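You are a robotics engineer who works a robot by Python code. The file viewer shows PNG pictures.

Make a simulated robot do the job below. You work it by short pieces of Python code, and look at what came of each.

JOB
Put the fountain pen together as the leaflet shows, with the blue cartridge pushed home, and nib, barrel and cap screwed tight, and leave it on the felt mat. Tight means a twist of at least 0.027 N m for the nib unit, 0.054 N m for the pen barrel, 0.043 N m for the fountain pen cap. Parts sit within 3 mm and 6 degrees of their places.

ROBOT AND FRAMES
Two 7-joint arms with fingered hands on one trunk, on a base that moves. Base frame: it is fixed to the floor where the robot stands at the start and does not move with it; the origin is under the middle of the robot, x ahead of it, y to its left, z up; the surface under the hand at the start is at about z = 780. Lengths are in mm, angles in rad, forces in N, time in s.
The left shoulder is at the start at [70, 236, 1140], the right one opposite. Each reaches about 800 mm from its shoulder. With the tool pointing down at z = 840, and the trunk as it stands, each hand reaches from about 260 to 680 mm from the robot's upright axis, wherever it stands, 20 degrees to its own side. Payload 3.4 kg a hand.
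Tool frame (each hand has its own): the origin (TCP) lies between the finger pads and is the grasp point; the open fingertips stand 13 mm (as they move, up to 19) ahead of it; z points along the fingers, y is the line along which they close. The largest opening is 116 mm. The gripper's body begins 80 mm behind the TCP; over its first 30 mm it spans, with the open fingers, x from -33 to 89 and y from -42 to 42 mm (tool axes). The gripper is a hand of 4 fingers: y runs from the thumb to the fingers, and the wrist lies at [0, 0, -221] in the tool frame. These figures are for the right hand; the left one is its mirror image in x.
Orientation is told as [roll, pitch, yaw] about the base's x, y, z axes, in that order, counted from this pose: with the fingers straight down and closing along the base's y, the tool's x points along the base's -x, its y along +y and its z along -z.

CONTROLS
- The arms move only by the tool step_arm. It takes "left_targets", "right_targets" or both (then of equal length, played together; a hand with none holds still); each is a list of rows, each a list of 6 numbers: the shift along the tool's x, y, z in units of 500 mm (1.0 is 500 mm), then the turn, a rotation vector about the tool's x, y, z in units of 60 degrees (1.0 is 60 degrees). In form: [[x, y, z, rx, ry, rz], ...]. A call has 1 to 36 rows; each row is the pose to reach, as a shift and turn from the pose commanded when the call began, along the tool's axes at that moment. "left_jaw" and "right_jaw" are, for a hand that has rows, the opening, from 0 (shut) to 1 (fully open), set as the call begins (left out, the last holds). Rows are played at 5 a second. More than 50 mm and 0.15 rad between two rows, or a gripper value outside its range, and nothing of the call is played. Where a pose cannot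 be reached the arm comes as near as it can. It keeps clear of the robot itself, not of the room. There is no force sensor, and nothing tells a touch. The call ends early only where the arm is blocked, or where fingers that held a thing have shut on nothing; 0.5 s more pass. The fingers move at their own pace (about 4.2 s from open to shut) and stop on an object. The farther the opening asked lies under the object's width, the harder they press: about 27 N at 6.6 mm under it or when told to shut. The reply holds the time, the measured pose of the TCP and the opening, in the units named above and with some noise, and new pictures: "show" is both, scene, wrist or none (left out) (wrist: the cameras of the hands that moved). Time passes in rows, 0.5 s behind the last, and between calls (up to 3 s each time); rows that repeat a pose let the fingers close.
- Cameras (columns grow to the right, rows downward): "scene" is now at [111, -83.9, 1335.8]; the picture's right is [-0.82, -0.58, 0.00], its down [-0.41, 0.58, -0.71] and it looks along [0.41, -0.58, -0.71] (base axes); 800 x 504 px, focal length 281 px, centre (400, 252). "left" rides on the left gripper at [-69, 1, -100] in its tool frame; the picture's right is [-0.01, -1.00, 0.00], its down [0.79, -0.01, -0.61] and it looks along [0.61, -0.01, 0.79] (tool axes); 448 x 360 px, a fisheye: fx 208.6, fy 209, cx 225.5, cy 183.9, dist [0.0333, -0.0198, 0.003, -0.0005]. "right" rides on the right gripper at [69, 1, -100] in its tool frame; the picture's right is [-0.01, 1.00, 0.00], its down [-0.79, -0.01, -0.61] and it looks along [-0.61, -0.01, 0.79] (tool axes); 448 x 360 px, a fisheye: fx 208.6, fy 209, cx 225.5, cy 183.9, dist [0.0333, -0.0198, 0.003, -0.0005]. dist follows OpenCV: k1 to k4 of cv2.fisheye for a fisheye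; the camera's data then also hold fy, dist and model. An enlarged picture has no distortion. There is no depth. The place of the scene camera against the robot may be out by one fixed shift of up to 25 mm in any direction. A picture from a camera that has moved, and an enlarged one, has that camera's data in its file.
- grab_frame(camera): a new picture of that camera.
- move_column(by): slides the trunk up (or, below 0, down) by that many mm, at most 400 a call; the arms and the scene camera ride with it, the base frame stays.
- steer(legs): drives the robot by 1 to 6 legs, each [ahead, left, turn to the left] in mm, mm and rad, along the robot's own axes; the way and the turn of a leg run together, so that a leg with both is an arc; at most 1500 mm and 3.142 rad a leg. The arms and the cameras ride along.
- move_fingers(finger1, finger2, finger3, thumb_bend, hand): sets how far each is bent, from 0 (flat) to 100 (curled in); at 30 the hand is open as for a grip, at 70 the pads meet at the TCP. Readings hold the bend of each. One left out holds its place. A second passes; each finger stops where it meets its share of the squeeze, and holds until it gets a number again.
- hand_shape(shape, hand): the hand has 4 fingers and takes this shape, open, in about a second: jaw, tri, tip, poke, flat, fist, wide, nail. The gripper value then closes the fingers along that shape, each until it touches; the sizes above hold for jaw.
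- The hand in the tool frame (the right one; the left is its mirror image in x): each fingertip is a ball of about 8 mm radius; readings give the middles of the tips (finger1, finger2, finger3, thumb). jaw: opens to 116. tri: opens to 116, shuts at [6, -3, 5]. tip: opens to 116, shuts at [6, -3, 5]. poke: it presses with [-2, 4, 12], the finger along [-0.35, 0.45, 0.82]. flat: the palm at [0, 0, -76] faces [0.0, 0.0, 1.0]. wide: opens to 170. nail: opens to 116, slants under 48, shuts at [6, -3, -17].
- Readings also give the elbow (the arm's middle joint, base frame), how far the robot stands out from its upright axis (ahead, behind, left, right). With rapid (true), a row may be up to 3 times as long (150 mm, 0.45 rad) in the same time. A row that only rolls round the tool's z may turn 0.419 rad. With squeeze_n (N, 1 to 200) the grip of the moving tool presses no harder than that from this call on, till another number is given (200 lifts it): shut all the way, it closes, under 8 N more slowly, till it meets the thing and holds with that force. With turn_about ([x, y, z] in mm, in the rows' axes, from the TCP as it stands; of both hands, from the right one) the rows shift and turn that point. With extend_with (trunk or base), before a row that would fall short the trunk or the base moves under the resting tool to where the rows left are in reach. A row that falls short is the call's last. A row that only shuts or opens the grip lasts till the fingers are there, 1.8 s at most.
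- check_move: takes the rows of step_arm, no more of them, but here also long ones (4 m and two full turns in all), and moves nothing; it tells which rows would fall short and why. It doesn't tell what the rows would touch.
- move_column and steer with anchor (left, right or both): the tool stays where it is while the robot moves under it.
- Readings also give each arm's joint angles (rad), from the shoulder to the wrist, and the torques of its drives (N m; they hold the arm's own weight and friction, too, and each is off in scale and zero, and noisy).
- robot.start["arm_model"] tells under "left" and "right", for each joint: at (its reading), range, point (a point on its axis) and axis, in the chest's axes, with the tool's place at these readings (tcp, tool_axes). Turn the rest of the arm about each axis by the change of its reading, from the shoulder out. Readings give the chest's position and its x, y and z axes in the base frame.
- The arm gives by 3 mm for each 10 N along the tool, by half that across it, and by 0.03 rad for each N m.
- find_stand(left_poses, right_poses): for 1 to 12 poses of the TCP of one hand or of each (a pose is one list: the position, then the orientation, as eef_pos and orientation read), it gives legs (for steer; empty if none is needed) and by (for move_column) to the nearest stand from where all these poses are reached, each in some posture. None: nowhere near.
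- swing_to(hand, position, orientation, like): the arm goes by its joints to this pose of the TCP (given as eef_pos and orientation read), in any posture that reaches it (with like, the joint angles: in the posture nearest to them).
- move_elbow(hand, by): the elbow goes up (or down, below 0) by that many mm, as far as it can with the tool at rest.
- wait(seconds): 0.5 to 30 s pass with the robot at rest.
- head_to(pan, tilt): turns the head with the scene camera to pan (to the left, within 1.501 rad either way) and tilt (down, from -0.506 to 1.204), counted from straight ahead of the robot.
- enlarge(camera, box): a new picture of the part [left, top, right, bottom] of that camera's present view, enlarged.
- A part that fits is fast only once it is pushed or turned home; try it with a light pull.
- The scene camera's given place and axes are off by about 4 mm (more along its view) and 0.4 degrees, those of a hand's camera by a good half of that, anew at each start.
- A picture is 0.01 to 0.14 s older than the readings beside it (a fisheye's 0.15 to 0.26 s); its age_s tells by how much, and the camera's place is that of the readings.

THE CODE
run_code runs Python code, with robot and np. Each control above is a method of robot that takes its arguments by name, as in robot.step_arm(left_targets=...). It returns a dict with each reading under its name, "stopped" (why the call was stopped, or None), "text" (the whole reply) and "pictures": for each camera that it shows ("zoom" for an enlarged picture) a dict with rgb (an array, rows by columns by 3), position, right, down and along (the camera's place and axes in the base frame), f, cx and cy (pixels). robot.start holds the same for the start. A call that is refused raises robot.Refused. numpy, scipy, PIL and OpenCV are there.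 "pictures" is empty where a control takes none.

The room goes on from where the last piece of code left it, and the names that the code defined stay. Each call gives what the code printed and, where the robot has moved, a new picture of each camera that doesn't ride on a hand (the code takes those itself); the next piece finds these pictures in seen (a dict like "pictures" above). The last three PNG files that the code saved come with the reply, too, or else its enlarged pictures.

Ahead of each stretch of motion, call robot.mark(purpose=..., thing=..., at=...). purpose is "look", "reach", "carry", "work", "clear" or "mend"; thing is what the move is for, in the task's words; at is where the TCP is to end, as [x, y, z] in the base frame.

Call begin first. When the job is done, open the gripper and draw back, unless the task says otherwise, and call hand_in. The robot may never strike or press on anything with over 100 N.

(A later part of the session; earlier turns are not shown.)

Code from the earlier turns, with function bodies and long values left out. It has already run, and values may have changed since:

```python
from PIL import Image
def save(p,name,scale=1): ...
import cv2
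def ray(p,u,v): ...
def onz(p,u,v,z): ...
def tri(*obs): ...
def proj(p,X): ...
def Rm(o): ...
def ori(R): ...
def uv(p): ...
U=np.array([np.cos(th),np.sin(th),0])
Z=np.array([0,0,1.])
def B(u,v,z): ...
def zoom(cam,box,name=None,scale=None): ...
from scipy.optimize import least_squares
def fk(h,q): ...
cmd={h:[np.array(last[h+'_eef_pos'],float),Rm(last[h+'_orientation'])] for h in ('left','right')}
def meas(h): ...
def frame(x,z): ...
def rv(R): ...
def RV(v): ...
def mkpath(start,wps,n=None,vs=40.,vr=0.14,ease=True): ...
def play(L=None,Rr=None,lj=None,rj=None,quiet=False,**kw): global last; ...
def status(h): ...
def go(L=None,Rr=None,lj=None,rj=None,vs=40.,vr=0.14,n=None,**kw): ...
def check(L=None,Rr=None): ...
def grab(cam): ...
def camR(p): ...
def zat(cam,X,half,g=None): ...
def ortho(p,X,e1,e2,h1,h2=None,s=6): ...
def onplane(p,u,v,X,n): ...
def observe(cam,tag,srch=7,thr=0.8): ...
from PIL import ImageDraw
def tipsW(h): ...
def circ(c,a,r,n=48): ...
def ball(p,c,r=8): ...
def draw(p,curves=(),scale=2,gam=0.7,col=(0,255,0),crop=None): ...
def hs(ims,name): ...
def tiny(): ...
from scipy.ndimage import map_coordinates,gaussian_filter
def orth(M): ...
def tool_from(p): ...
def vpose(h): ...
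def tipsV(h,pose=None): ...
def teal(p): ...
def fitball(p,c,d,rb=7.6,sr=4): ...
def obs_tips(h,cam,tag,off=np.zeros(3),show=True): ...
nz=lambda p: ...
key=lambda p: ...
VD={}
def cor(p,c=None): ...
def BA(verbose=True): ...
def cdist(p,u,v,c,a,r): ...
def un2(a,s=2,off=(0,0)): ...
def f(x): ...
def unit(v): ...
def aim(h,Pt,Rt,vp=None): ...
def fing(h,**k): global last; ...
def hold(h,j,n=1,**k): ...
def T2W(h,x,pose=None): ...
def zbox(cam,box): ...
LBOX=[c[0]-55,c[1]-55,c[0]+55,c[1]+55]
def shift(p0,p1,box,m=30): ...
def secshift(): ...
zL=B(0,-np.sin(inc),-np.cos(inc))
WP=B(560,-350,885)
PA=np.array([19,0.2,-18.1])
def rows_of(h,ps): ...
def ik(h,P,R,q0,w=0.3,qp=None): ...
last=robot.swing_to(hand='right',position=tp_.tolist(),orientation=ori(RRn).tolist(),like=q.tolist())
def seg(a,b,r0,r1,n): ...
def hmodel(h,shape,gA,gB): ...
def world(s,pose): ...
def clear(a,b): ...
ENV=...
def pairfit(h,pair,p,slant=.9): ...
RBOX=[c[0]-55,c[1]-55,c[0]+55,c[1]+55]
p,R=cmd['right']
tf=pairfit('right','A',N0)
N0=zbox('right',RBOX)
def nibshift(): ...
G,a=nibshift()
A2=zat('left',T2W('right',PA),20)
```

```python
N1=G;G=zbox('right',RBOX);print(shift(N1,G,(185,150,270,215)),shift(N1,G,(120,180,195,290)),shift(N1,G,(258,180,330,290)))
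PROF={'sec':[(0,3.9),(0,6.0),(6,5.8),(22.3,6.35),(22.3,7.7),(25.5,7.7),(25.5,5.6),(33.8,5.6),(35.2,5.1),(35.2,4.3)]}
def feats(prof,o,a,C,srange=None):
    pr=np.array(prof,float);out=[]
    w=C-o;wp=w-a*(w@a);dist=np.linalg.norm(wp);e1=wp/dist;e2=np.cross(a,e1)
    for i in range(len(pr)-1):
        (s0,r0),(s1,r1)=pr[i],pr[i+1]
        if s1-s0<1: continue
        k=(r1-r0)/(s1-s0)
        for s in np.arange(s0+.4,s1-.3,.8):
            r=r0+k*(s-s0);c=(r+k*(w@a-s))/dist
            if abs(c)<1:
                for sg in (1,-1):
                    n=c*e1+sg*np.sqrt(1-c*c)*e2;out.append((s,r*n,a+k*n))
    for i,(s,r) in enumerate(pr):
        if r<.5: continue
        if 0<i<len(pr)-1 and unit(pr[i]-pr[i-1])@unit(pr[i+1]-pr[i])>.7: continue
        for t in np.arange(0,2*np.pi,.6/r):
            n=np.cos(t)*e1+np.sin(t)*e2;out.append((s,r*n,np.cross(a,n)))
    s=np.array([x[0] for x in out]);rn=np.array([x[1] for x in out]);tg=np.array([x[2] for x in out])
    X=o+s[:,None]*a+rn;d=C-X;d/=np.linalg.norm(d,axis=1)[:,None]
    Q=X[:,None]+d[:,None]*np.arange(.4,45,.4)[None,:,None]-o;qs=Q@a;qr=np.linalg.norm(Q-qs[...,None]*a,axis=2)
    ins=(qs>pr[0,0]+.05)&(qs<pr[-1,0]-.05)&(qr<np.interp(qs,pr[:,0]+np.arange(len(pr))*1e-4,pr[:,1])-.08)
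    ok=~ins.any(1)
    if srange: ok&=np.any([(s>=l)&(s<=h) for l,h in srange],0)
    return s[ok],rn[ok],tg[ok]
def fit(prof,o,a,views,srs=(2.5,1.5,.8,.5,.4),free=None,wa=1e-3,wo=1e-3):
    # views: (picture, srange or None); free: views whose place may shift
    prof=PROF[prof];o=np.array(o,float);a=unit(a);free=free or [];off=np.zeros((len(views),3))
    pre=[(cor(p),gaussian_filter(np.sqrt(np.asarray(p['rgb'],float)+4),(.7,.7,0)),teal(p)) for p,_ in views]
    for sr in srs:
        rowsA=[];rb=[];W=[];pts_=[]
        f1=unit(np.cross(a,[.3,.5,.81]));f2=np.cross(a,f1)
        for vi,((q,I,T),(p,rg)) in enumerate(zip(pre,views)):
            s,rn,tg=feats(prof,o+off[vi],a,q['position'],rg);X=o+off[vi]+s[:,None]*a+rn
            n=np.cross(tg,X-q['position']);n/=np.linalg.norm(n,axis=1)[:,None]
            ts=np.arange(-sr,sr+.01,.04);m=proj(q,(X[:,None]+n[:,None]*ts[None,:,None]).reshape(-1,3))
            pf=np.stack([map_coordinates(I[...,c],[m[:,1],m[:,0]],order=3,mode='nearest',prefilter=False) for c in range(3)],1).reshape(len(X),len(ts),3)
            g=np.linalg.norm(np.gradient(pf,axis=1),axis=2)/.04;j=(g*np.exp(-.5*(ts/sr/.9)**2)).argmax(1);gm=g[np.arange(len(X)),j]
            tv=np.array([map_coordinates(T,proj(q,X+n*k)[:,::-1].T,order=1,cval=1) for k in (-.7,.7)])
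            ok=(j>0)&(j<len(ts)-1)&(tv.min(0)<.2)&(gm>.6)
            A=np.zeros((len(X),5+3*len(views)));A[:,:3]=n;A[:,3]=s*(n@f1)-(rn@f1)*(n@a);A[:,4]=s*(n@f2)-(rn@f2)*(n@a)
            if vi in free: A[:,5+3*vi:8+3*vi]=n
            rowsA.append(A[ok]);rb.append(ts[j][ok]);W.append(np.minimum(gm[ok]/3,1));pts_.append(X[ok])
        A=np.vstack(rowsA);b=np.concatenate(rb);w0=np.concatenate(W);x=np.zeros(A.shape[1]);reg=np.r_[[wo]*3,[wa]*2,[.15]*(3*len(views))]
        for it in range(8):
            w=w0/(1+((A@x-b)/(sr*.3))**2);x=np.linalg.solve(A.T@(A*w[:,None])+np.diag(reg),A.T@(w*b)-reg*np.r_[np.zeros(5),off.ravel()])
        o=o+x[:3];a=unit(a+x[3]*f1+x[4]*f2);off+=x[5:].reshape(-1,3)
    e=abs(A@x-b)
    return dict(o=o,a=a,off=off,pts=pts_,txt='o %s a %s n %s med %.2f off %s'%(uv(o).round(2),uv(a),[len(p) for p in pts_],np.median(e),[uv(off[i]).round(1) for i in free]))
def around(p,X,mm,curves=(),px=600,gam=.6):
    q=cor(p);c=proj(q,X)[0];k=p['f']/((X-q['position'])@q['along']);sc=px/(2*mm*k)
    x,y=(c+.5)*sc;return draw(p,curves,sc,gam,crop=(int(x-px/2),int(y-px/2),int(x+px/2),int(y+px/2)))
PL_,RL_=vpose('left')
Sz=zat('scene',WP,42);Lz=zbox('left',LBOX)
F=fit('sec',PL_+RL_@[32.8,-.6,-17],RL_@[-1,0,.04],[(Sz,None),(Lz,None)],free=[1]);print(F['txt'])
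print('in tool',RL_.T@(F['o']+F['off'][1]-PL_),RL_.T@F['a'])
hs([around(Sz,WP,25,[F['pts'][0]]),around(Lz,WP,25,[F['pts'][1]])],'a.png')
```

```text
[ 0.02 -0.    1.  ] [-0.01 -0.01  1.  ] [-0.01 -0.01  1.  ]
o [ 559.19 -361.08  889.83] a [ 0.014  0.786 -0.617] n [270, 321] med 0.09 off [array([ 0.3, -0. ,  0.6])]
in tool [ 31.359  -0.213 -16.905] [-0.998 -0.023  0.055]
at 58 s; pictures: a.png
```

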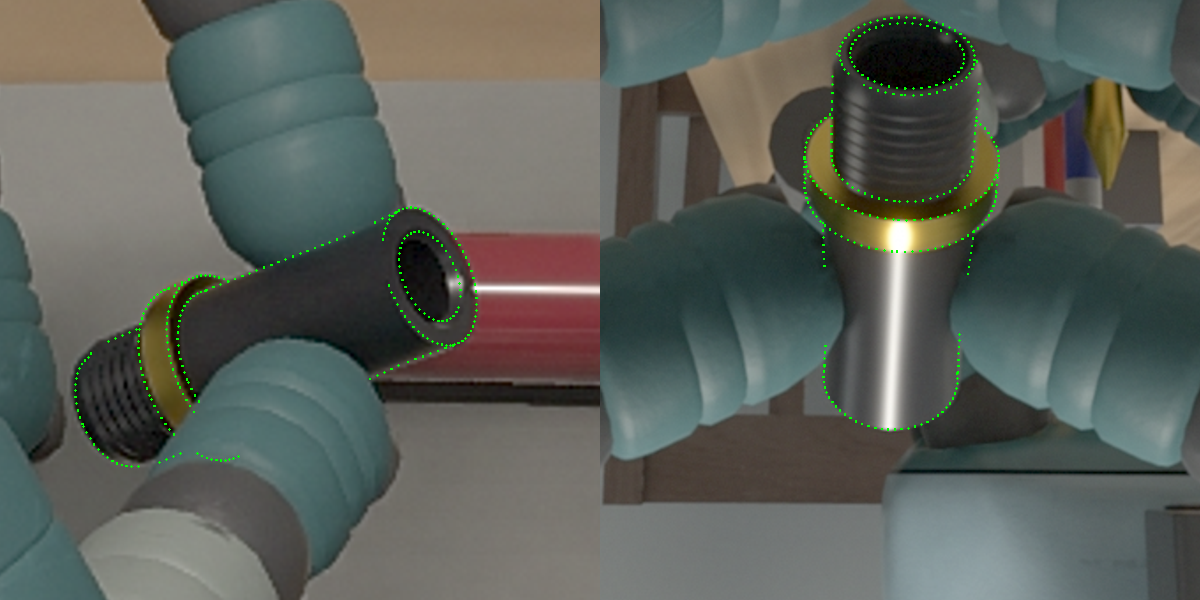

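```python
SEC=F
def path_ik(h,ps):
    q=np.array(last[h+'_joint angles'])
    for p,R in ps[1::2]+ps[-1:]: q,e=ik(h,p,R,q)
    return q,e
NE=np.array([19.0,0,0.6])
Rt=frame(zL,SEC['a'])@RV([0,0,-0.3])
p,R=cmd['right']
Rw=[(p+B(-6,14,38),RV(U*.25)@R),(SEC['o']-10*SEC['a']-Rt@NE,Rt)]
b=mkpath(cmd['right'],Rw,vs=18,vr=.1);print(len(b),path_ik('right',b))
hl=world(hmodel('left','nail',0,12),vpose('left'))
print([clear(hl,world(hmodel('right','nail',12,0),y))[0] for y in b])
cl=[min(clear(world(hmodel('right','nail',12,0),y),e)[0] for y in b) for e in ENV.values()];print(cl)
print('roll',[clear(hl,world(hmodel('right','nail',12,0),(SEC['o']+10*SEC['a']-Rt@RV([0,0,t])@NE,Rt@RV([0,0,t]))))[0] for t in np.arange(0,6.3,.4)])
if min(cl)>12 and 'every row' in check(None,b)['text']:
    robot.mark(purpose='carry',thing='nib unit',at=Rw[-1][0].tolist());play(None,b)
G=zbox('right',RBOX);print(shift(N1,G,(185,150,270,215)))
Sz=zat('scene',SEC['o']-10*SEC['a'],42);Lz=zat('left',SEC['o'],55);Rz=zat('right',SEC['o']-18*SEC['a'],50)
X=SEC['o']-14*SEC['a']
hs([around(Sz,X,32),around(Lz,SEC['o'],28),around(Rz,X,22)],'a.png')
```

```text
11 (array([ 1.13 ,  0.813, -1.389,  2.028,  1.672, -0.748, -2.442]), np.float64(3.175936438826906e-05))
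[72.4, 74.0, 71.9, 66.6, 59.1, 52.2, 46.0, 41.1, 37.1, 29.6, 24.6]
[24.8, 58.0, 56.0]
roll [4.8, 4.2, 4.6, 4.1, 3.6, 7.2, 7.1, 5.5, 4.8, 4.2, 4.8, 6.3, 7.0, 1.9, 2.0, 5.3]
every row is in reach
right fingertips at the last pose, as now bent (base frame): [[355.0, -566.0, 904.0], [358.0, -544.0, 935.0], [370.0, -547.0, 938.0], [378.0, -572.0, 910.0]]
right t 60.2 pos [ 554.546 -355.839  911.   ] err [1.097 2.307 0.395] [-0.004 -0.002  0.003] gap 4.9 bend [73.0, 76.0, 76.0, 48.0] 
  tips [[19.5, 12.3, -18.1], [-19.3, 7.0, -19.7], [-19.1, -6.3, -19.4], [19.1, -12.2, -17.3]] 
  q [1.126, 0.806, -1.384, 2.03, 1.663, -0.754, -2.431] tau [14.1, 0.85, 8.72, 1.11, 0.25, 0.56, 0.02]
[ 1.58 -0.08  0.74]
at 60 s; pictures: scene, a.png
```

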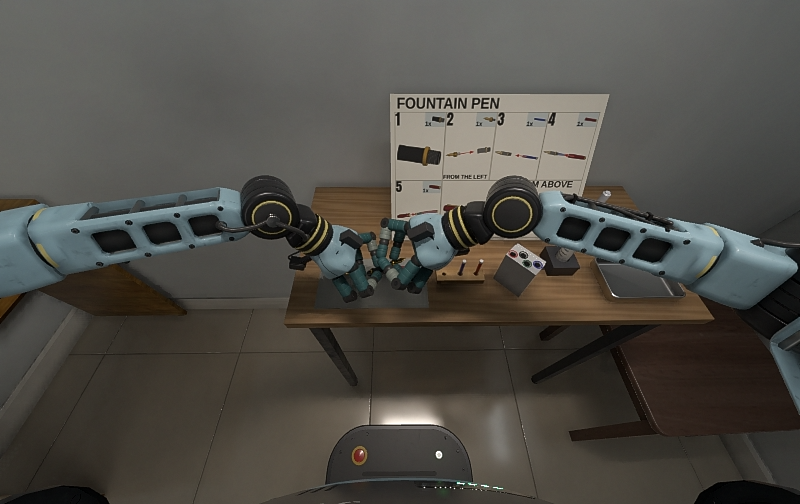

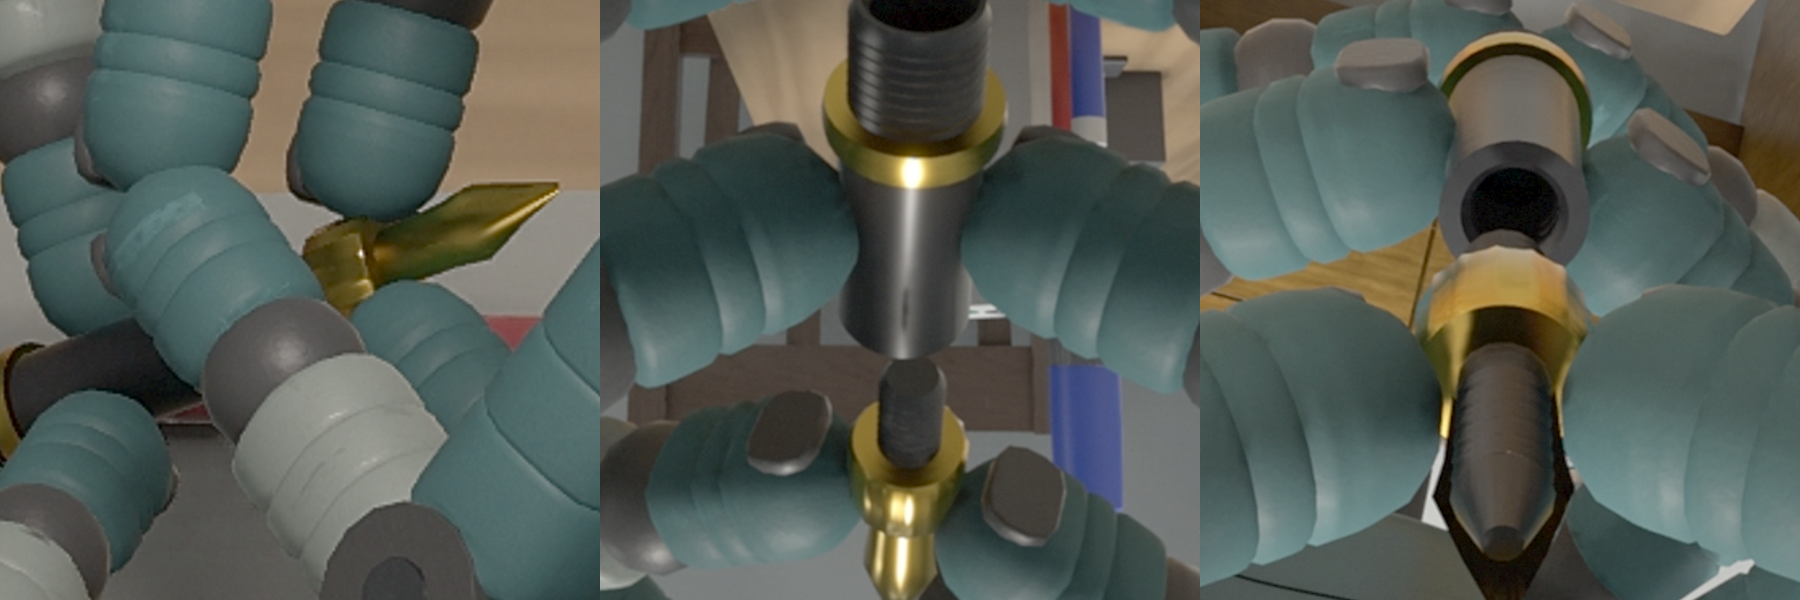

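```python
PROF['nib']=[(0,5.8),(.5,6.15),(7.5,6.15),(8,5.8),(8,3.25),(15.3,3.25),(16,2.8)]
def apply_off(p,off):
    k=key(p);v=np.array(VD.get(k,np.zeros(6)),float);v[:3]-=camR(p).T@off;VD[k]=v
F=fit('sec',SEC['o'],SEC['a'],[(Sz,[(8,36)]),(Lz,None),(Rz,None)],free=[1,2]);print(F['txt'])
apply_off(Lz,F['off'][1]);apply_off(Rz,F['off'][2]);SEC=F
P,R=vpose('right')
N=fit('nib',P+R@[19,0,-15.7],R[:,2],[(Sz,[(0,8)]),(Lz,None),(Rz,None)]);print(N['txt'])
print('nib in tool',R.T@(N['o']-P),R.T@N['a'])
Fm=frame(zL,SEC['a']);print('end rel',Fm.T@(N['o']+16*N['a']-SEC['o']),'axis',Fm.T@N['a'])
hs([around(Sz,X,32,[F['pts'][0],N['pts'][0],[N['o']-23*N['a']]]),around(Lz,SEC['o']-8*SEC['a'],22,[F['pts'][1],N['pts'][1],[N['o']-23*N['a']]]),around(Rz,X,22,[F['pts'][2],N['pts'][2],[N['o']-23*N['a']]])],'a.png')
```

```text
o [ 559.1  -361.85  889.46] a [ 0.012  0.811 -0.585] n [155, 309, 261] med 0.09 off [array([0.4, 0.6, 0.1]), array([-0.7, -0.1, -0.2])]
o [ 559.71 -382.96  906.75] a [ 0.031  0.822 -0.569] n [45, 137, 48] med 0.11 off []
nib in tool [ 20.275   0.162 -18.253] [-0.05  -0.041  0.998]
end rel [ -1.971  -1.235 -11.229] axis [-0.019 -0.02   1.   ]
at 60 s; pictures: a.png
```

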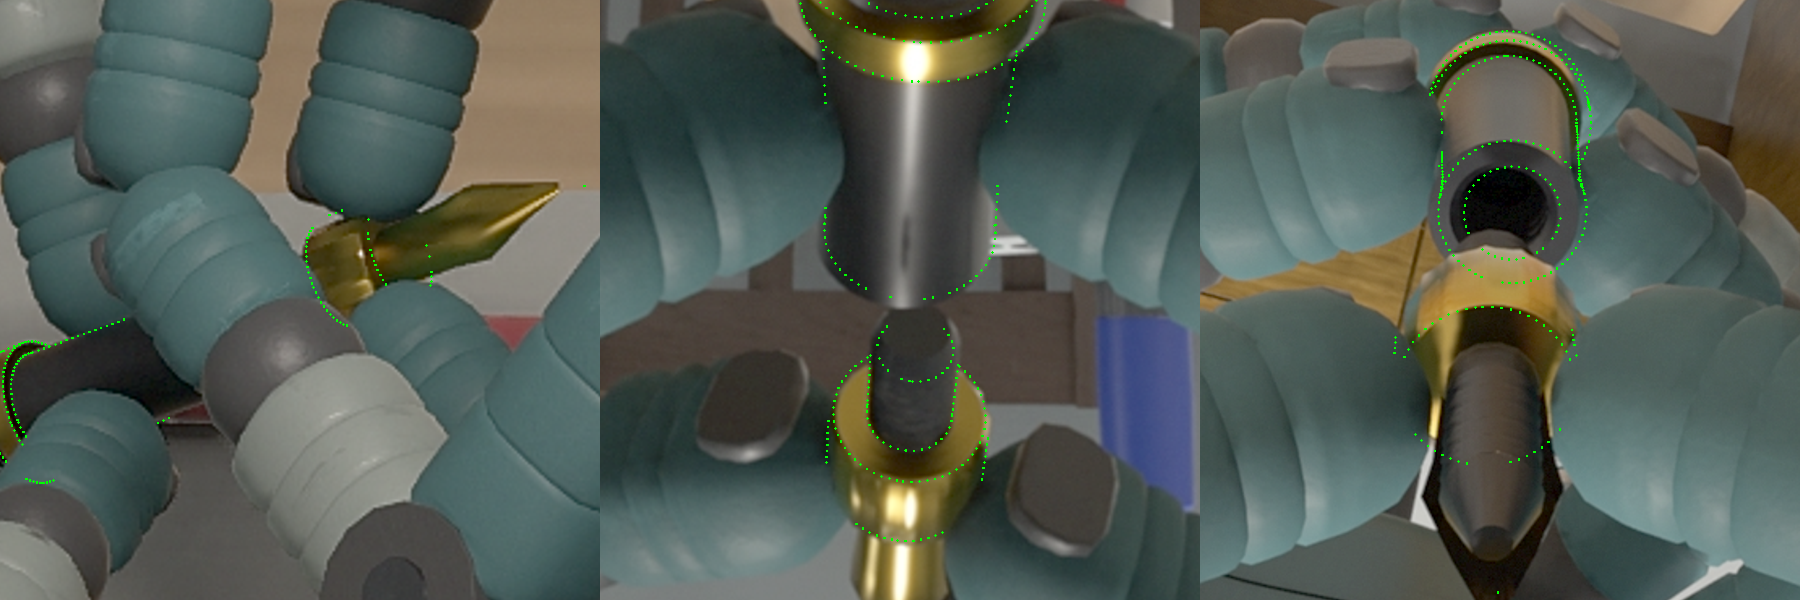

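```python
PAN=[]
def panels(items,px=900,gam=.6,name='a.png'):
    # items: (picture, centre, half mm, curves)
    global PAN;PAN=[];ims=[]
    for it in items:
        p,X,mm=it[:3];q=cor(p);c=proj(q,X)[0];k=p['f']/((X-q['position'])@q['along']);sc=px/(2*mm*k)
        M=np.array([[sc,0,px/2-c[0]*sc],[0,sc,px/2-c[1]*sc]])
        I=cv2.warpAffine((255*(np.asarray(p['rgb'])/255.)**gam).astype(np.uint8),M,(px,px),flags=cv2.INTER_CUBIC)
        im=Image.fromarray(I);d=ImageDraw.Draw(im)
        for ci,cu in enumerate(it[3] if len(it)>3 else []):
            for x,y in proj(q,cu)*sc+M[:,2]: d.ellipse([x-.8,y-.8,x+.8,y+.8],fill=(0,255,0))
        PAN.append((p,sc,M[:,2],px));ims.append(im)
    hs(ims,name);return PAN
def pk(x,y,pan=None):
    pan=pan or PAN;i=int(x//pan[0][3]);p,sc,t,px=pan[i];return (cor(p),(x-i*px-t[0])/sc,(y-t[1])/sc)
panels([(Lz,SEC['o']-6*SEC['a'],20),(Rz,SEC['o']-8*SEC['a'],16)]);
```

```text
at 60 s; pictures: a.png
```

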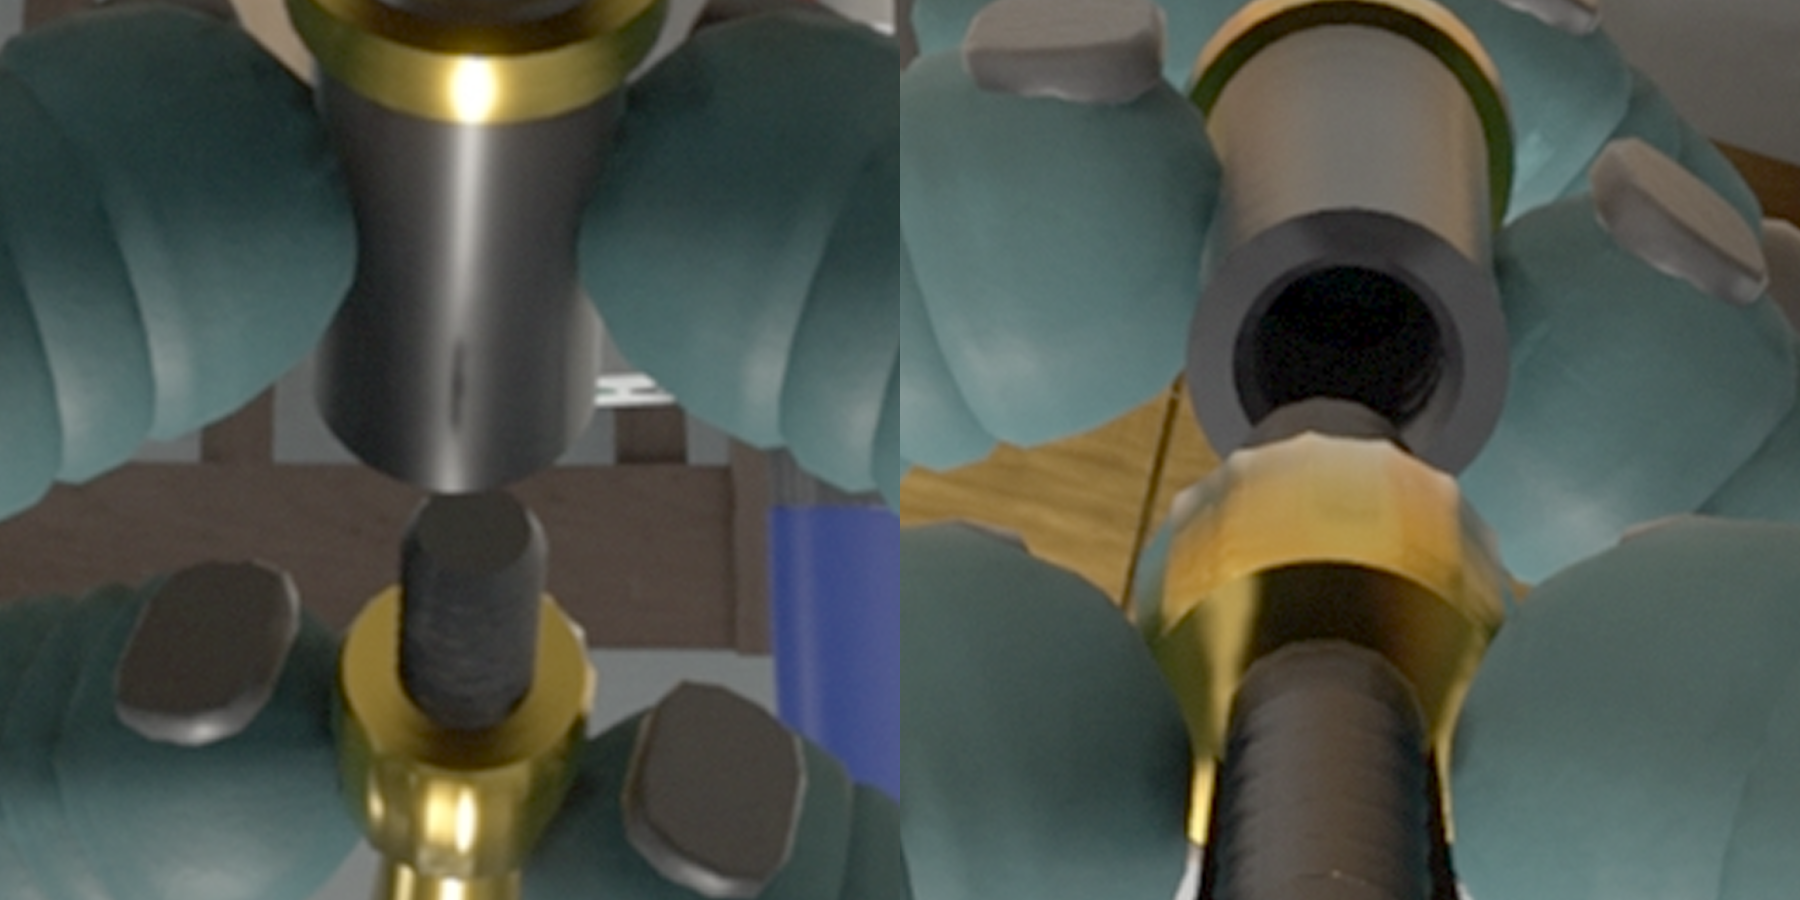

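```python
def mfit(parts,obs,freecams=(),sig=.08):
    # parts: name->(o,a,sig_a); obs: (part,s,sig_s,r,sig_r,[panel points]); freecams: cams whose place may shift
    names=list(parts);n=len(names);P_=[[pk(*q) if len(q)==2 else q for q in ob[5]] for ob in obs]
    def un(x):
        out={}
        for i,k in enumerate(names):
            o,a,_=parts[k];f1=unit(np.cross(a,[.3,.5,.81]));f2=np.cross(a,f1);out[k]=(o+x[5*i:5*i+3],unit(a+x[5*i+3]*f1+x[5*i+4]*f2))
        return out,x[5*n:5*n+2*len(obs)].reshape(-1,2),x[5*n+2*len(obs):].reshape(-1,3)
    def f(x):
        ps,g,co=un(x);r=[]
        for ob,gg,pp in zip(obs,g,P_):
            o,a=ps[ob[0]]
            for p,u,v in pp:
                sh=co[list(freecams).index(p['cam'])] if p['cam'] in freecams else 0
                r.append(cdist(p,u,v,o+sh+a*(ob[1]+gg[0]*ob[2]),a,ob[3]+gg[1]*ob[4])/sig)
        return np.r_[r,g.ravel(),co.ravel()/1.,np.ravel([np.r_[x[5*i:5*i+3]/5,x[5*i+3:5*i+5]/parts[k][2]] for i,k in enumerate(names)])]
    s=least_squares(f,np.zeros(5*n+2*len(obs)+3*len(freecams)),loss='soft_l1',f_scale=2);ps,g,co=un(s.x)
    print('rms',(np.sqrt(np.mean(s.fun[:sum(map(len,P_))]**2))*sig).round(2),'geom',[(round(float(o[1]+a*o[2]),2),round(float(o[3]+b*o[4]),2)) for o,(a,b) in zip(obs,g)],'cam',[uv(c).round(1) for c in co])
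    for k in names: print(k,uv(ps[k][0]),uv(ps[k][1]))
    return ps,co
obs=[('s',0,.01,6.0,.1,[(315,385),(596,400),(452,493),(350,452),(560,456),(1187,362),(1510,355),(1348,208),(1232,252),(1466,252)]),
('s',22.3,.2,7.7,.1,[(470,124),(330,72),(625,80)]),('s',22.3,.2,6.35,.15,[(1345,22),(1490,165)]),
('n',16,1,2.6,.5,[(417,531),(531,536),(473,575),(476,491)]),('n',15.2,1,3.35,.2,[(401,555),(547,558),(1325,397),(1243,446),(1405,443)]),
('n',8,.3,5.8,.3,[(343,672),(584,678),(462,769)]),('n',7.6,.3,6.15,.15,[(1315,434),(1235,452),(1395,445),(1455,480),(1178,490),(596,680)]),
('n',0.3,.2,6.1,.15,[(450,877)]),('n',0,.01,5.8,.1,[(1322,561),(1165,635),(1490,635)])]
ps,co=mfit({'s':(SEC['o'],unit(B(0.014,0.786,-0.617)),.012),'n':(N['o'],N['a'],.1)},obs,['right'])
So,Sa=ps['s'];No,Na=ps['n'];Fm=frame(zL,Sa);print('end rel',Fm.T@(No+16*Na-So),'axis',Fm.T@Na)
P,R=vpose('right');print('nib in tool',R.T@(No+co[0]-P),R.T@Na)
cu=lambda sh:[circ(So+sh,Sa,6),circ(So+sh+22.3*Sa,Sa,7.7),circ(No+sh,Na,5.8),circ(No+sh+8*Na,Na,5.8),circ(No+sh+16*Na,Na,2.6,20),[No+sh-k*Na for k in range(0,24,2)]]
panels([(Sz,X,32,cu(0))],px=800);
```

```text
rms 0.06 geom [(-0.0, 6.12), (22.38, 7.63), (22.26, 6.21), (16.92, 2.53), (15.56, 3.3), (7.84, 5.7), (7.33, 6.22), (0.38, 6.04), (0.0, 5.86)] cam [array([-0.2, -0.2, -0.7])]
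s [ 559.193 -361.527  890.14 ] [ 0.011  0.797 -0.604]
n [ 559.662 -383.54   907.295] [ 0.036  0.764 -0.644]
end rel [  0.452  -1.173 -11.924] axis [ 0.051 -0.024  0.998]
nib in tool [ 20.793   0.566 -18.749] [ 0.041 -0.018  0.999]
at 60 s; pictures: a.png
```

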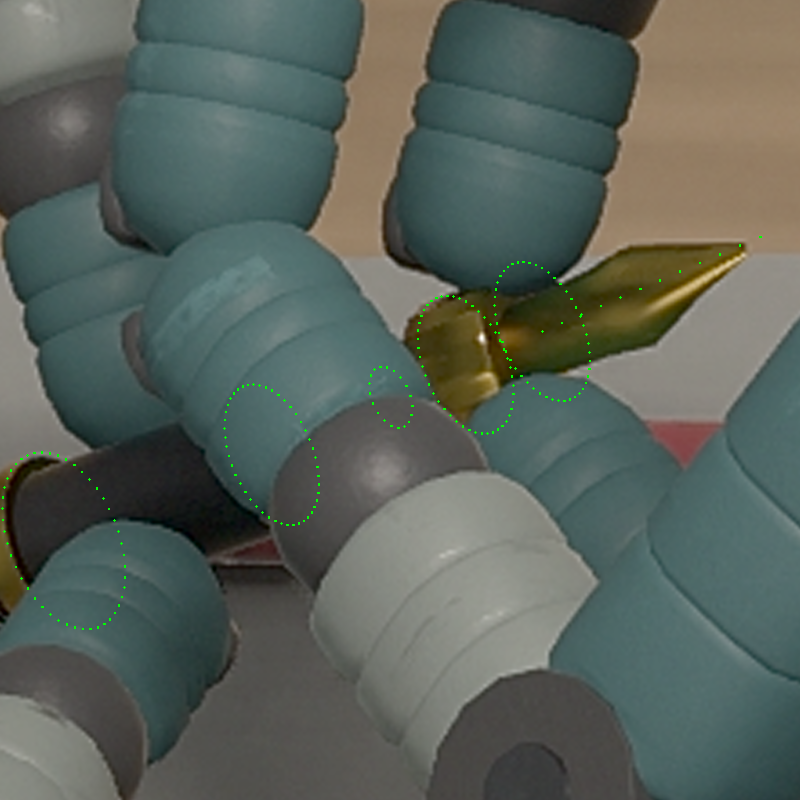

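```python
PS=PAN
panels([(Lz,SEC['o']-6*SEC['a'],20),(Rz,SEC['o']-8*SEC['a'],16)],name='t.png')
sp=lambda *q:[pk(*a,PS) for a in q]
obs2=[list(o) for o in obs]
obs2[7][5]=obs[7][5]+sp((486,322),(495,365));obs2[6][5]=obs[6][5]+sp((404,345),(415,310));obs2[1][5]=obs[1][5]+sp((45,455),(3,500))
obs2[0][4]=.05
ps,co=mfit({'s':(SEC['o'],unit(B(0.014,0.786,-0.617)),.012),'n':(N['o'],N['a'],.1)},obs2,['right','left'])
So,Sa=ps['s'];No,Na=ps['n'];Fm=frame(zL,Sa);print('end rel',Fm.T@(No+16*Na-So),'axis',Fm.T@Na)
P,R=vpose('right');print('nib in tool',R.T@(No+co[0]-P),R.T@Na)
panels([(Sz,X,32,cu(0)+[ball(Sz,t-co[0],7.6) for t in tipsV('right')]+[ball(Sz,t-co[1],7.6) for t in tipsV('left')])],px=800);tiny()
```

```text
rms 0.09 geom [(-0.0, 6.07), (22.41, 7.68), (22.24, 6.23), (16.8, 2.5), (15.93, 3.32), (7.84, 5.65), (7.79, 6.14), (0.16, 5.86), (0.0, 5.88)] cam [array([ 0. , -0.7, -0.2]), array([0.1, 1. , 0.4])]
s [ 559.046 -361.612  889.789] [ 0.013  0.799 -0.601]
n [ 559.4   -382.67   906.725] [ 0.038  0.771 -0.636]
end rel [ -0.155  -1.114 -11.023] axis [ 0.045 -0.025  0.999]
nib in tool [ 20.607   0.581 -18.474] [ 0.032 -0.024  0.999]
at 60 s; pictures: a.png, t.png
```

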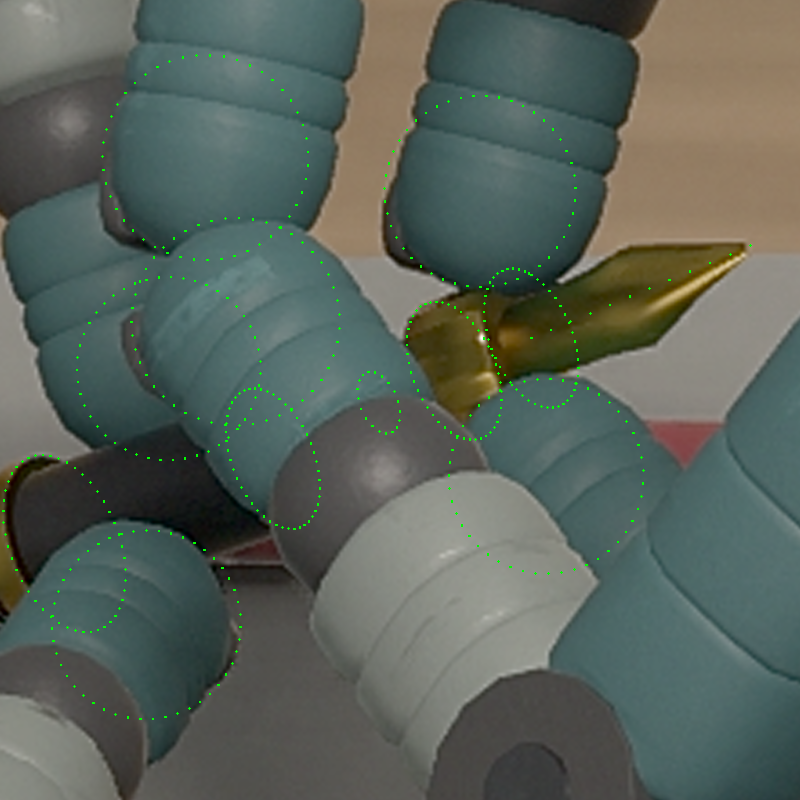

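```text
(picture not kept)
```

```python
def vis(X,C,s):
    d=unit(C-X);w=s[:,:3]-X;t=np.clip(w@d,0,np.linalg.norm(C-X));return round(float((np.linalg.norm(w-t[:,None]*d,axis=1)-s[:,3]).min()),1)
def rotab(a,b):
    w=np.cross(a,b);n=np.linalg.norm(w);return np.eye(3) if n<1e-9 else RV(w/n*np.arctan2(n,a@b))
def xform(pose,piv,Rw_,to): return (to+Rw_@(pose[0]-piv),orth(Rw_@pose[1]))
Pt=No-R@np.array([19.3,.5,-16.3])   # tool origin consistent with the seen nib
for t in np.arange(-0.5,6,0.35):
    ps_=xform((Pt,R),No+16.8*Na,RV(Sa*t)@rotab(Na,Sa),So-2.5*Sa);w=world(hmodel('right','nail',12,0),ps_)
    print(round(t,2),[vis(So-k*Sa,Sz['position'],w) for k in (0,5,11)],end=' | ')
```

```text
-0.5 [-4.0, -0.5, 4.0] | -0.15 [-6.1, -2.6, 1.9] | 0.2 [-7.3, -6.5, -2.3] | 0.55 [-10.6, -11.6, -10.0] | 0.9 [3.7, -0.0, -4.0] | 1.25 [-7.6, -10.3, -9.7] | 1.6 [4.6, 1.1, -2.4] | 1.95 [7.4, 4.2, 1.2] | 2.3 [10.2, 7.1, 4.1] | 2.65 [12.7, 9.5, 6.2] | 3.0 [12.0, 9.1, 6.2] | 3.35 [9.2, 6.3, 3.7] | 3.7 [5.9, 2.8, 0.2] | 4.05 [2.5, -0.6, -3.9] | 4.4 [-8.8, -8.8, -7.0] | 4.75 [-1.3, -0.8, -2.8] | 5.1 [-9.0, -6.1, -3.1] | 5.45 [-6.6, -3.8, 0.6] | 5.8 [-3.6, -0.3, 4.1] |
at 60 s; pictures: none, as the robot has not moved
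```

```python
NT=np.array([19.3,.5,-16.3]);NA=R.T@Na
def rel(h,pt_tool,Rw_,dX):
    # turn the tool by Rw_ (base axes) about its point pt_tool, and shift that point by dX
    p,R=cmd[h];piv=p+R@pt_tool;return xform((p,R),piv,Rw_,piv+dX)
tg=rel('right',NT+16.8*NA,RV(Sa*-0.42)@rotab(Na,Sa),(So-2*Sa)-(No+16.8*Na))
go(None,[tg],vs=4,vr=.12)
def look3(X,hl=45,hr=45):
    global Sz,Lz,Rz
    Sz=zat('scene',X,42);Lz=zat('left',X,hl);Rz=zat('right',X,hr)
look3(So-3*Sa)
panels([(Sz,So-3*Sa,28),(Lz,So,20),(Rz,So-3*Sa,16)],px=660);
```

```text
right t 61.8 pos [ 545.903 -353.63   902.7  ] err [ 0.714  1.138 -0.188] [-0.002 -0.001 -0.   ] gap 4.9 bend [73.0, 76.0, 76.0, 48.0] 
  tips [[19.5, 12.3, -18.1], [-19.3, 7.0, -19.7], [-19.1, -6.3, -19.4], [19.1, -12.2, -17.3]] 
  q [1.061, 0.801, -1.351, 2.019, 1.695, -0.752, -2.92] tau [13.56, 0.3, 8.68, 1.45, 0.27, 0.55, 0.0]
at 62 s; pictures: scene, a.png
```

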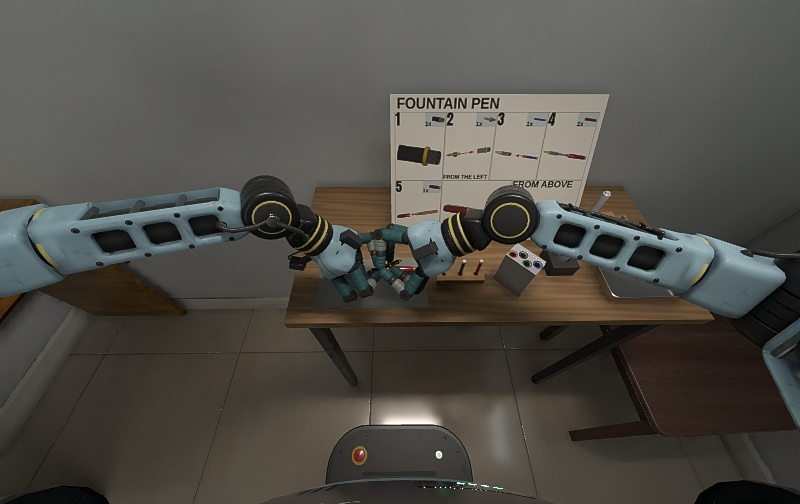

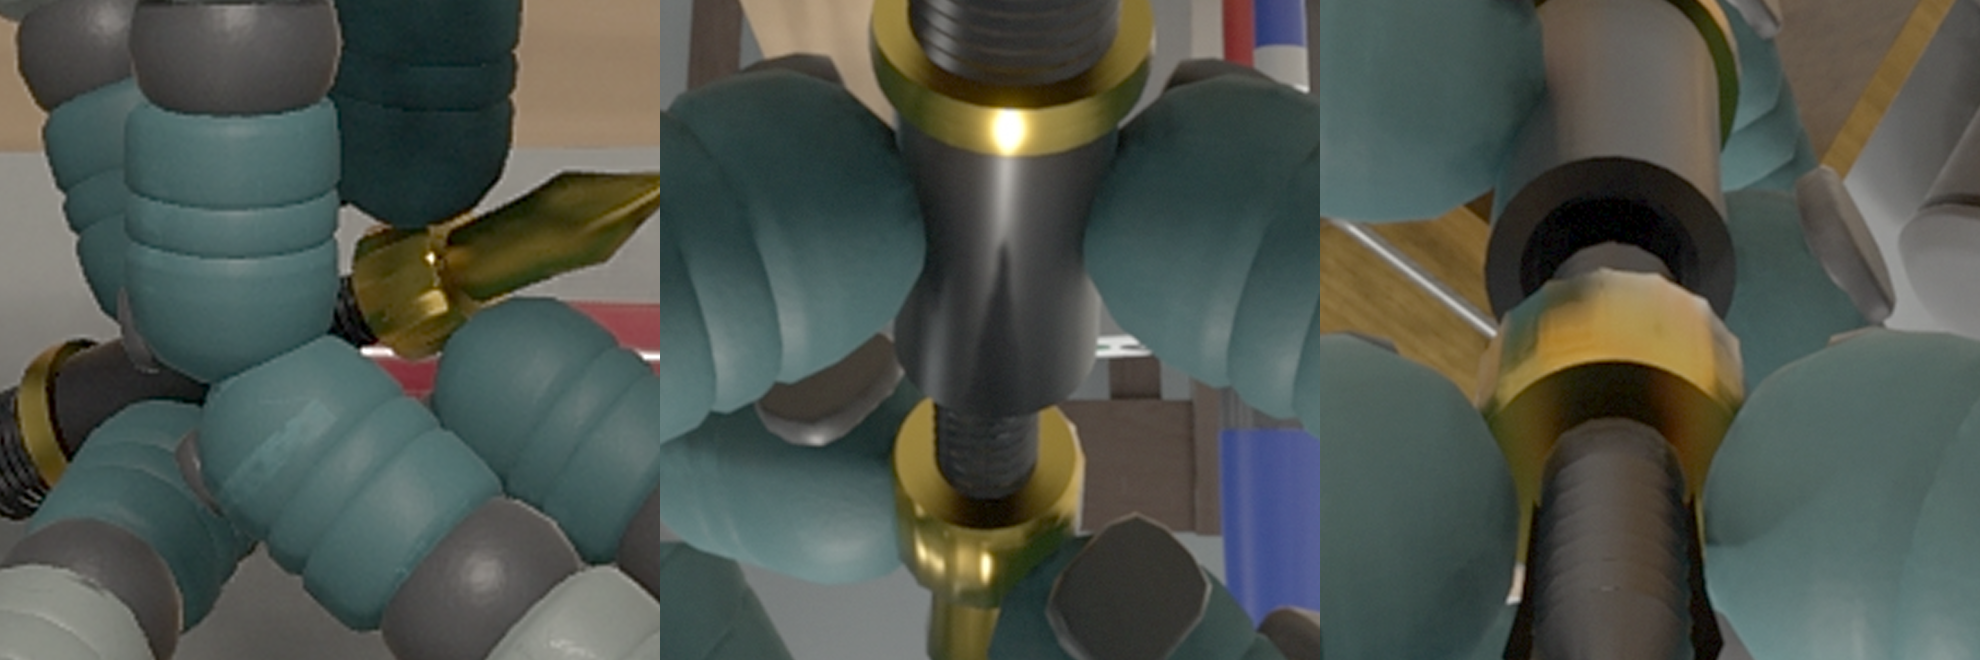

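```python
obs=[('s',0,.01,6.05,.05,[(896,335),(1099,345),(995,415),(930,395),(1062,398),(1485,275),(1735,270),(1611,156),(1520,192),(1702,192)]),
('s',22.35,.1,7.7,.05,[(80,340),(46,400),(1008,157),(900,112),(1120,122),(1741,90)]),('s',25.5,.1,7.7,.05,[(17,410),(1012,107)]),
('n',15.9,.4,3.3,.1,[(1610,241),(1556,275),(1668,275)]),('n',8,.3,3.2,.15,[(986,499),(936,455),(1037,457)]),
('n',7.85,.15,5.68,.1,[(895,455),(1075,458),(985,528)]),('n',7.6,.2,6.15,.1,[(1605,269),(1545,283),(1665,277),(1706,302),(352,275),(375,232),(425,358)]),
('n',0.25,.2,6.0,.15,[(975,606),(441,255),(462,305)]),('n',0,.01,5.87,.05,[(1612,361),(1495,418),(1732,418)])]
ps,co=mfit({'s':(So,unit(B(0.014,0.792,-0.61)),.01),'n':(So-18.8*Sa,Sa,.03)},obs,['right','left'])
So,Sa=ps['s'];No,Na=ps['n'];Fm=frame(zL,Sa);print('end rel',Fm.T@(No+16.8*Na-So),'top rel',Fm.T@(No-So),'axis',Fm.T@Na)
P,R=vpose('right');print('nib in tool',R.T@(No+co[0]-P),R.T@Na)
```

```text
rms 0.1 geom [(-0.0, 6.13), (22.32, 7.59), (25.55, 7.69), (16.35, 3.25), (7.66, 3.23), (7.97, 5.69), (8.27, 5.95), (-0.45, 5.46), (-0.0, 5.85)] cam [array([1.6, 0.4, 0.3]), array([-0.2, -0.4,  0.5])]
s [ 559.685 -361.482  889.486] [ 0.011  0.796 -0.605]
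n [ 559.192 -376.368  900.949] [ 0.007  0.805 -0.593]
end rel [-0.362  0.355 -1.994] top rel [ -0.115   0.285 -18.792] axis [-0.015  0.004  1.   ]
nib in tool [ 19.898   0.524 -16.937] [ 0.023 -0.02   1.   ]
at 62 s; pictures: none, as the robot has not moved
```

```python
robot.mark(purpose='work',thing='nib unit',at=(cmd['right'][0]+10.8*Sa).tolist())
GL=zbox('left',LBOX);GR=zbox('right',RBOX)
def mon():
    a=zbox('left',LBOX);b=zbox('right',RBOX)
    s=shift(GL,a,(172,160,285,235));s2=shift(GL,a,(185,100,275,150));n=shift(GR,b,(195,165,260,230));n2=shift(GR,b,(200,290,250,335))
    print('ring',s,'back',s2,'| collar',n,'tip',n2,'| tauR',last['right_joint torques'],'tauL',last['left_joint torques']);return a,b,s,n
adv=0
d0=Fm@np.array([.3,-.3,0])
for st in (4.5,2,1.5,1.5,1.3):
    go(None,[(cmd['right'][0]+Sa*st+d0,cmd['right'][1])],vs=2,quiet=True);d0=0;adv+=st;print(adv,end=' ')
    a,b,s,n=mon()
    if np.hypot(*s[:2])>1.5 or np.hypot(*n[:2])>2 or last['stopped']: break
look3(So-3*Sa)
panels([(Sz,So-3*Sa,28),(Lz,So,20),(Rz,So-3*Sa,16)],px=600);
```

```text
4.5 ring [ 0.03 -0.19  1.  ] back [-0.  0.  1.] | collar [0.07 0.   1.  ] tip [0.36 0.64 0.95] | tauR [14.05, 0.16, 8.36, 1.68, 0.19, 0.49, -0.04] tauL [11.45, 1.62, 6.29, 0.06, 0.5, -0.45, 0.09]
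6.5 ring [-0.19  0.03  0.99] back [-0.37  0.28  0.99] | collar [0.1  0.07 1.  ] tip [0.79 1.09 0.92] | tauR [13.79, -0.25, 8.48, 1.1, 0.07, 0.49, -0.01] tauL [11.51, 0.68, 6.46, 0.02, 0.45, -0.31, 0.06]
8.0 ring [-0.88 -1.39  0.97] back [-1.87 -0.96  0.99] | collar [0.28 1.31 1.  ] tip [0.8  5.64 0.91] | tauR [13.51, 0.17, 8.17, 1.63, 0.15, 0.52, -0.01] tauL [11.1, 1.24, 6.92, 0.01, 0.61, -0.59, 0.05]
at 64 s; pictures: scene, a.png
```

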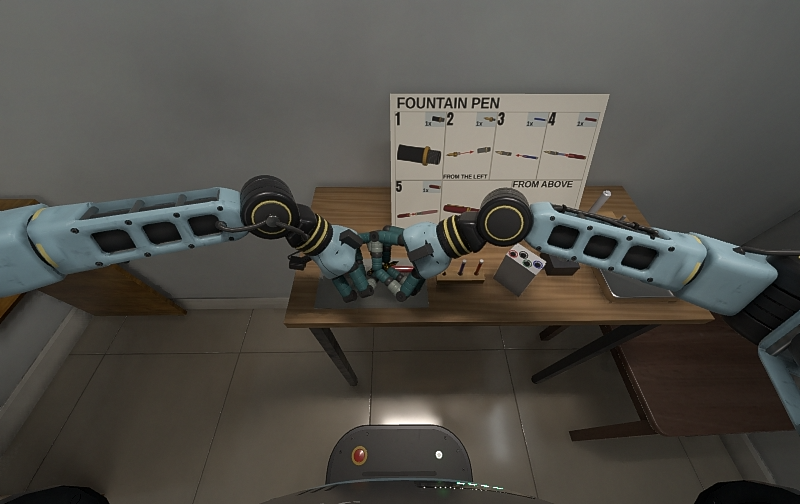

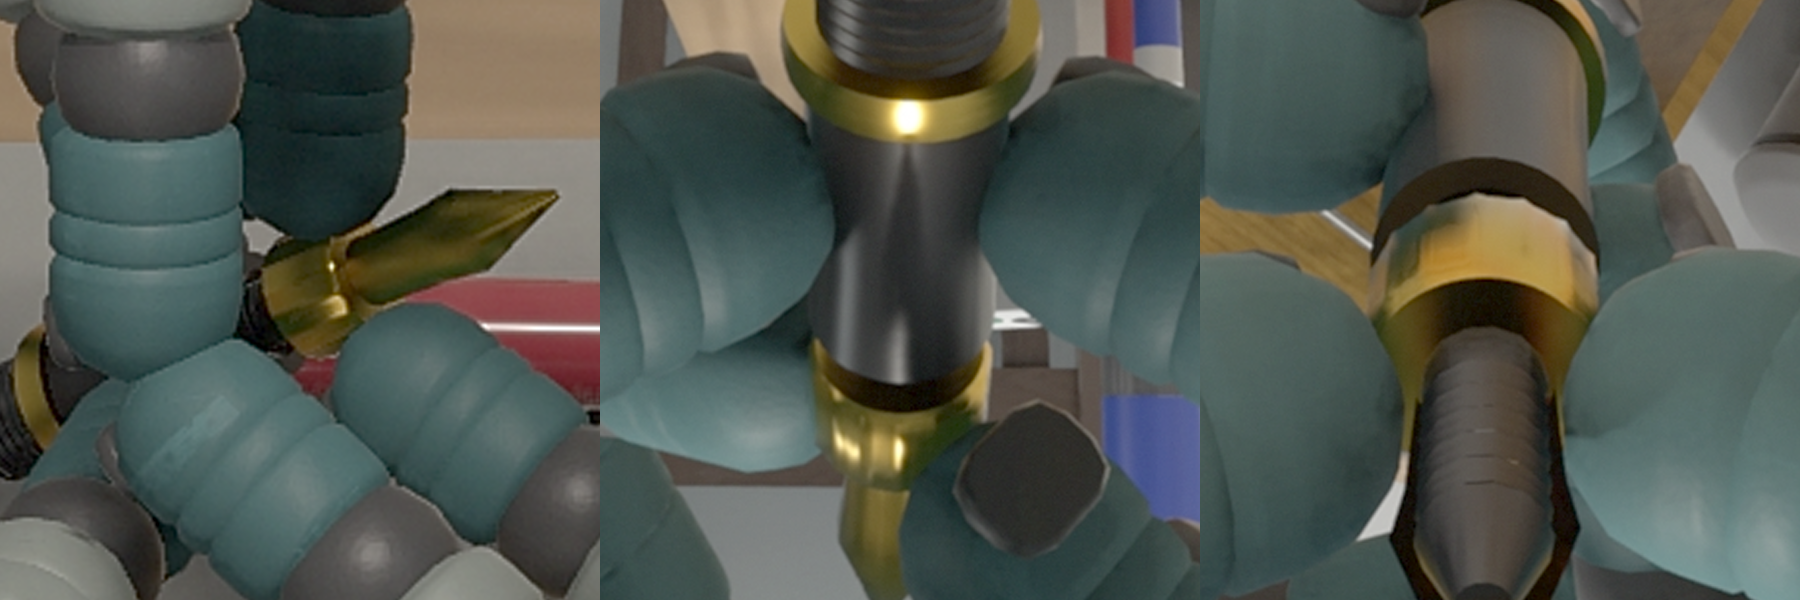

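```python
def screw(h,pt_tool,axis,ang,adv,step=.14,lat=np.zeros(3),**kw):
    n=max(1,int(np.ceil(abs(ang)/step)));ps=[rel(h,pt_tool,RV(axis*ang*k/n),(axis*adv+lat)*k/n) for k in range(1,n+1)]
    return play(None,ps,quiet=True,**kw) if h=='right' else play(ps,None,quiet=True,**kw)
NT=np.array([19.2,.45,-16.2]);tot=0
screw('right',NT,Sa,1.1,0.7);tot+=1.1;mon()
look3(So-3*Sa);print(last['right_joint angles'])
panels([(Sz,So-3*Sa,28),(Lz,So,20),(Rz,So-3*Sa,16)],px=600);
```

```text
ring [  1.56 -10.5    0.95] back [ 1.22 -7.1   0.88] | collar [-4.37  2.88  0.78] tip [ 11.86 -10.46   0.6 ] | tauR [13.67, -0.4, 8.74, 1.55, 0.32, 0.47, 0.07] tauL [11.8, 0.92, 6.89, 0.11, 0.55, -0.72, 0.07]
[1.115, 0.764, -1.412, 1.948, 1.73, -0.689, -1.85]
at 66 s; pictures: scene, a.png
```

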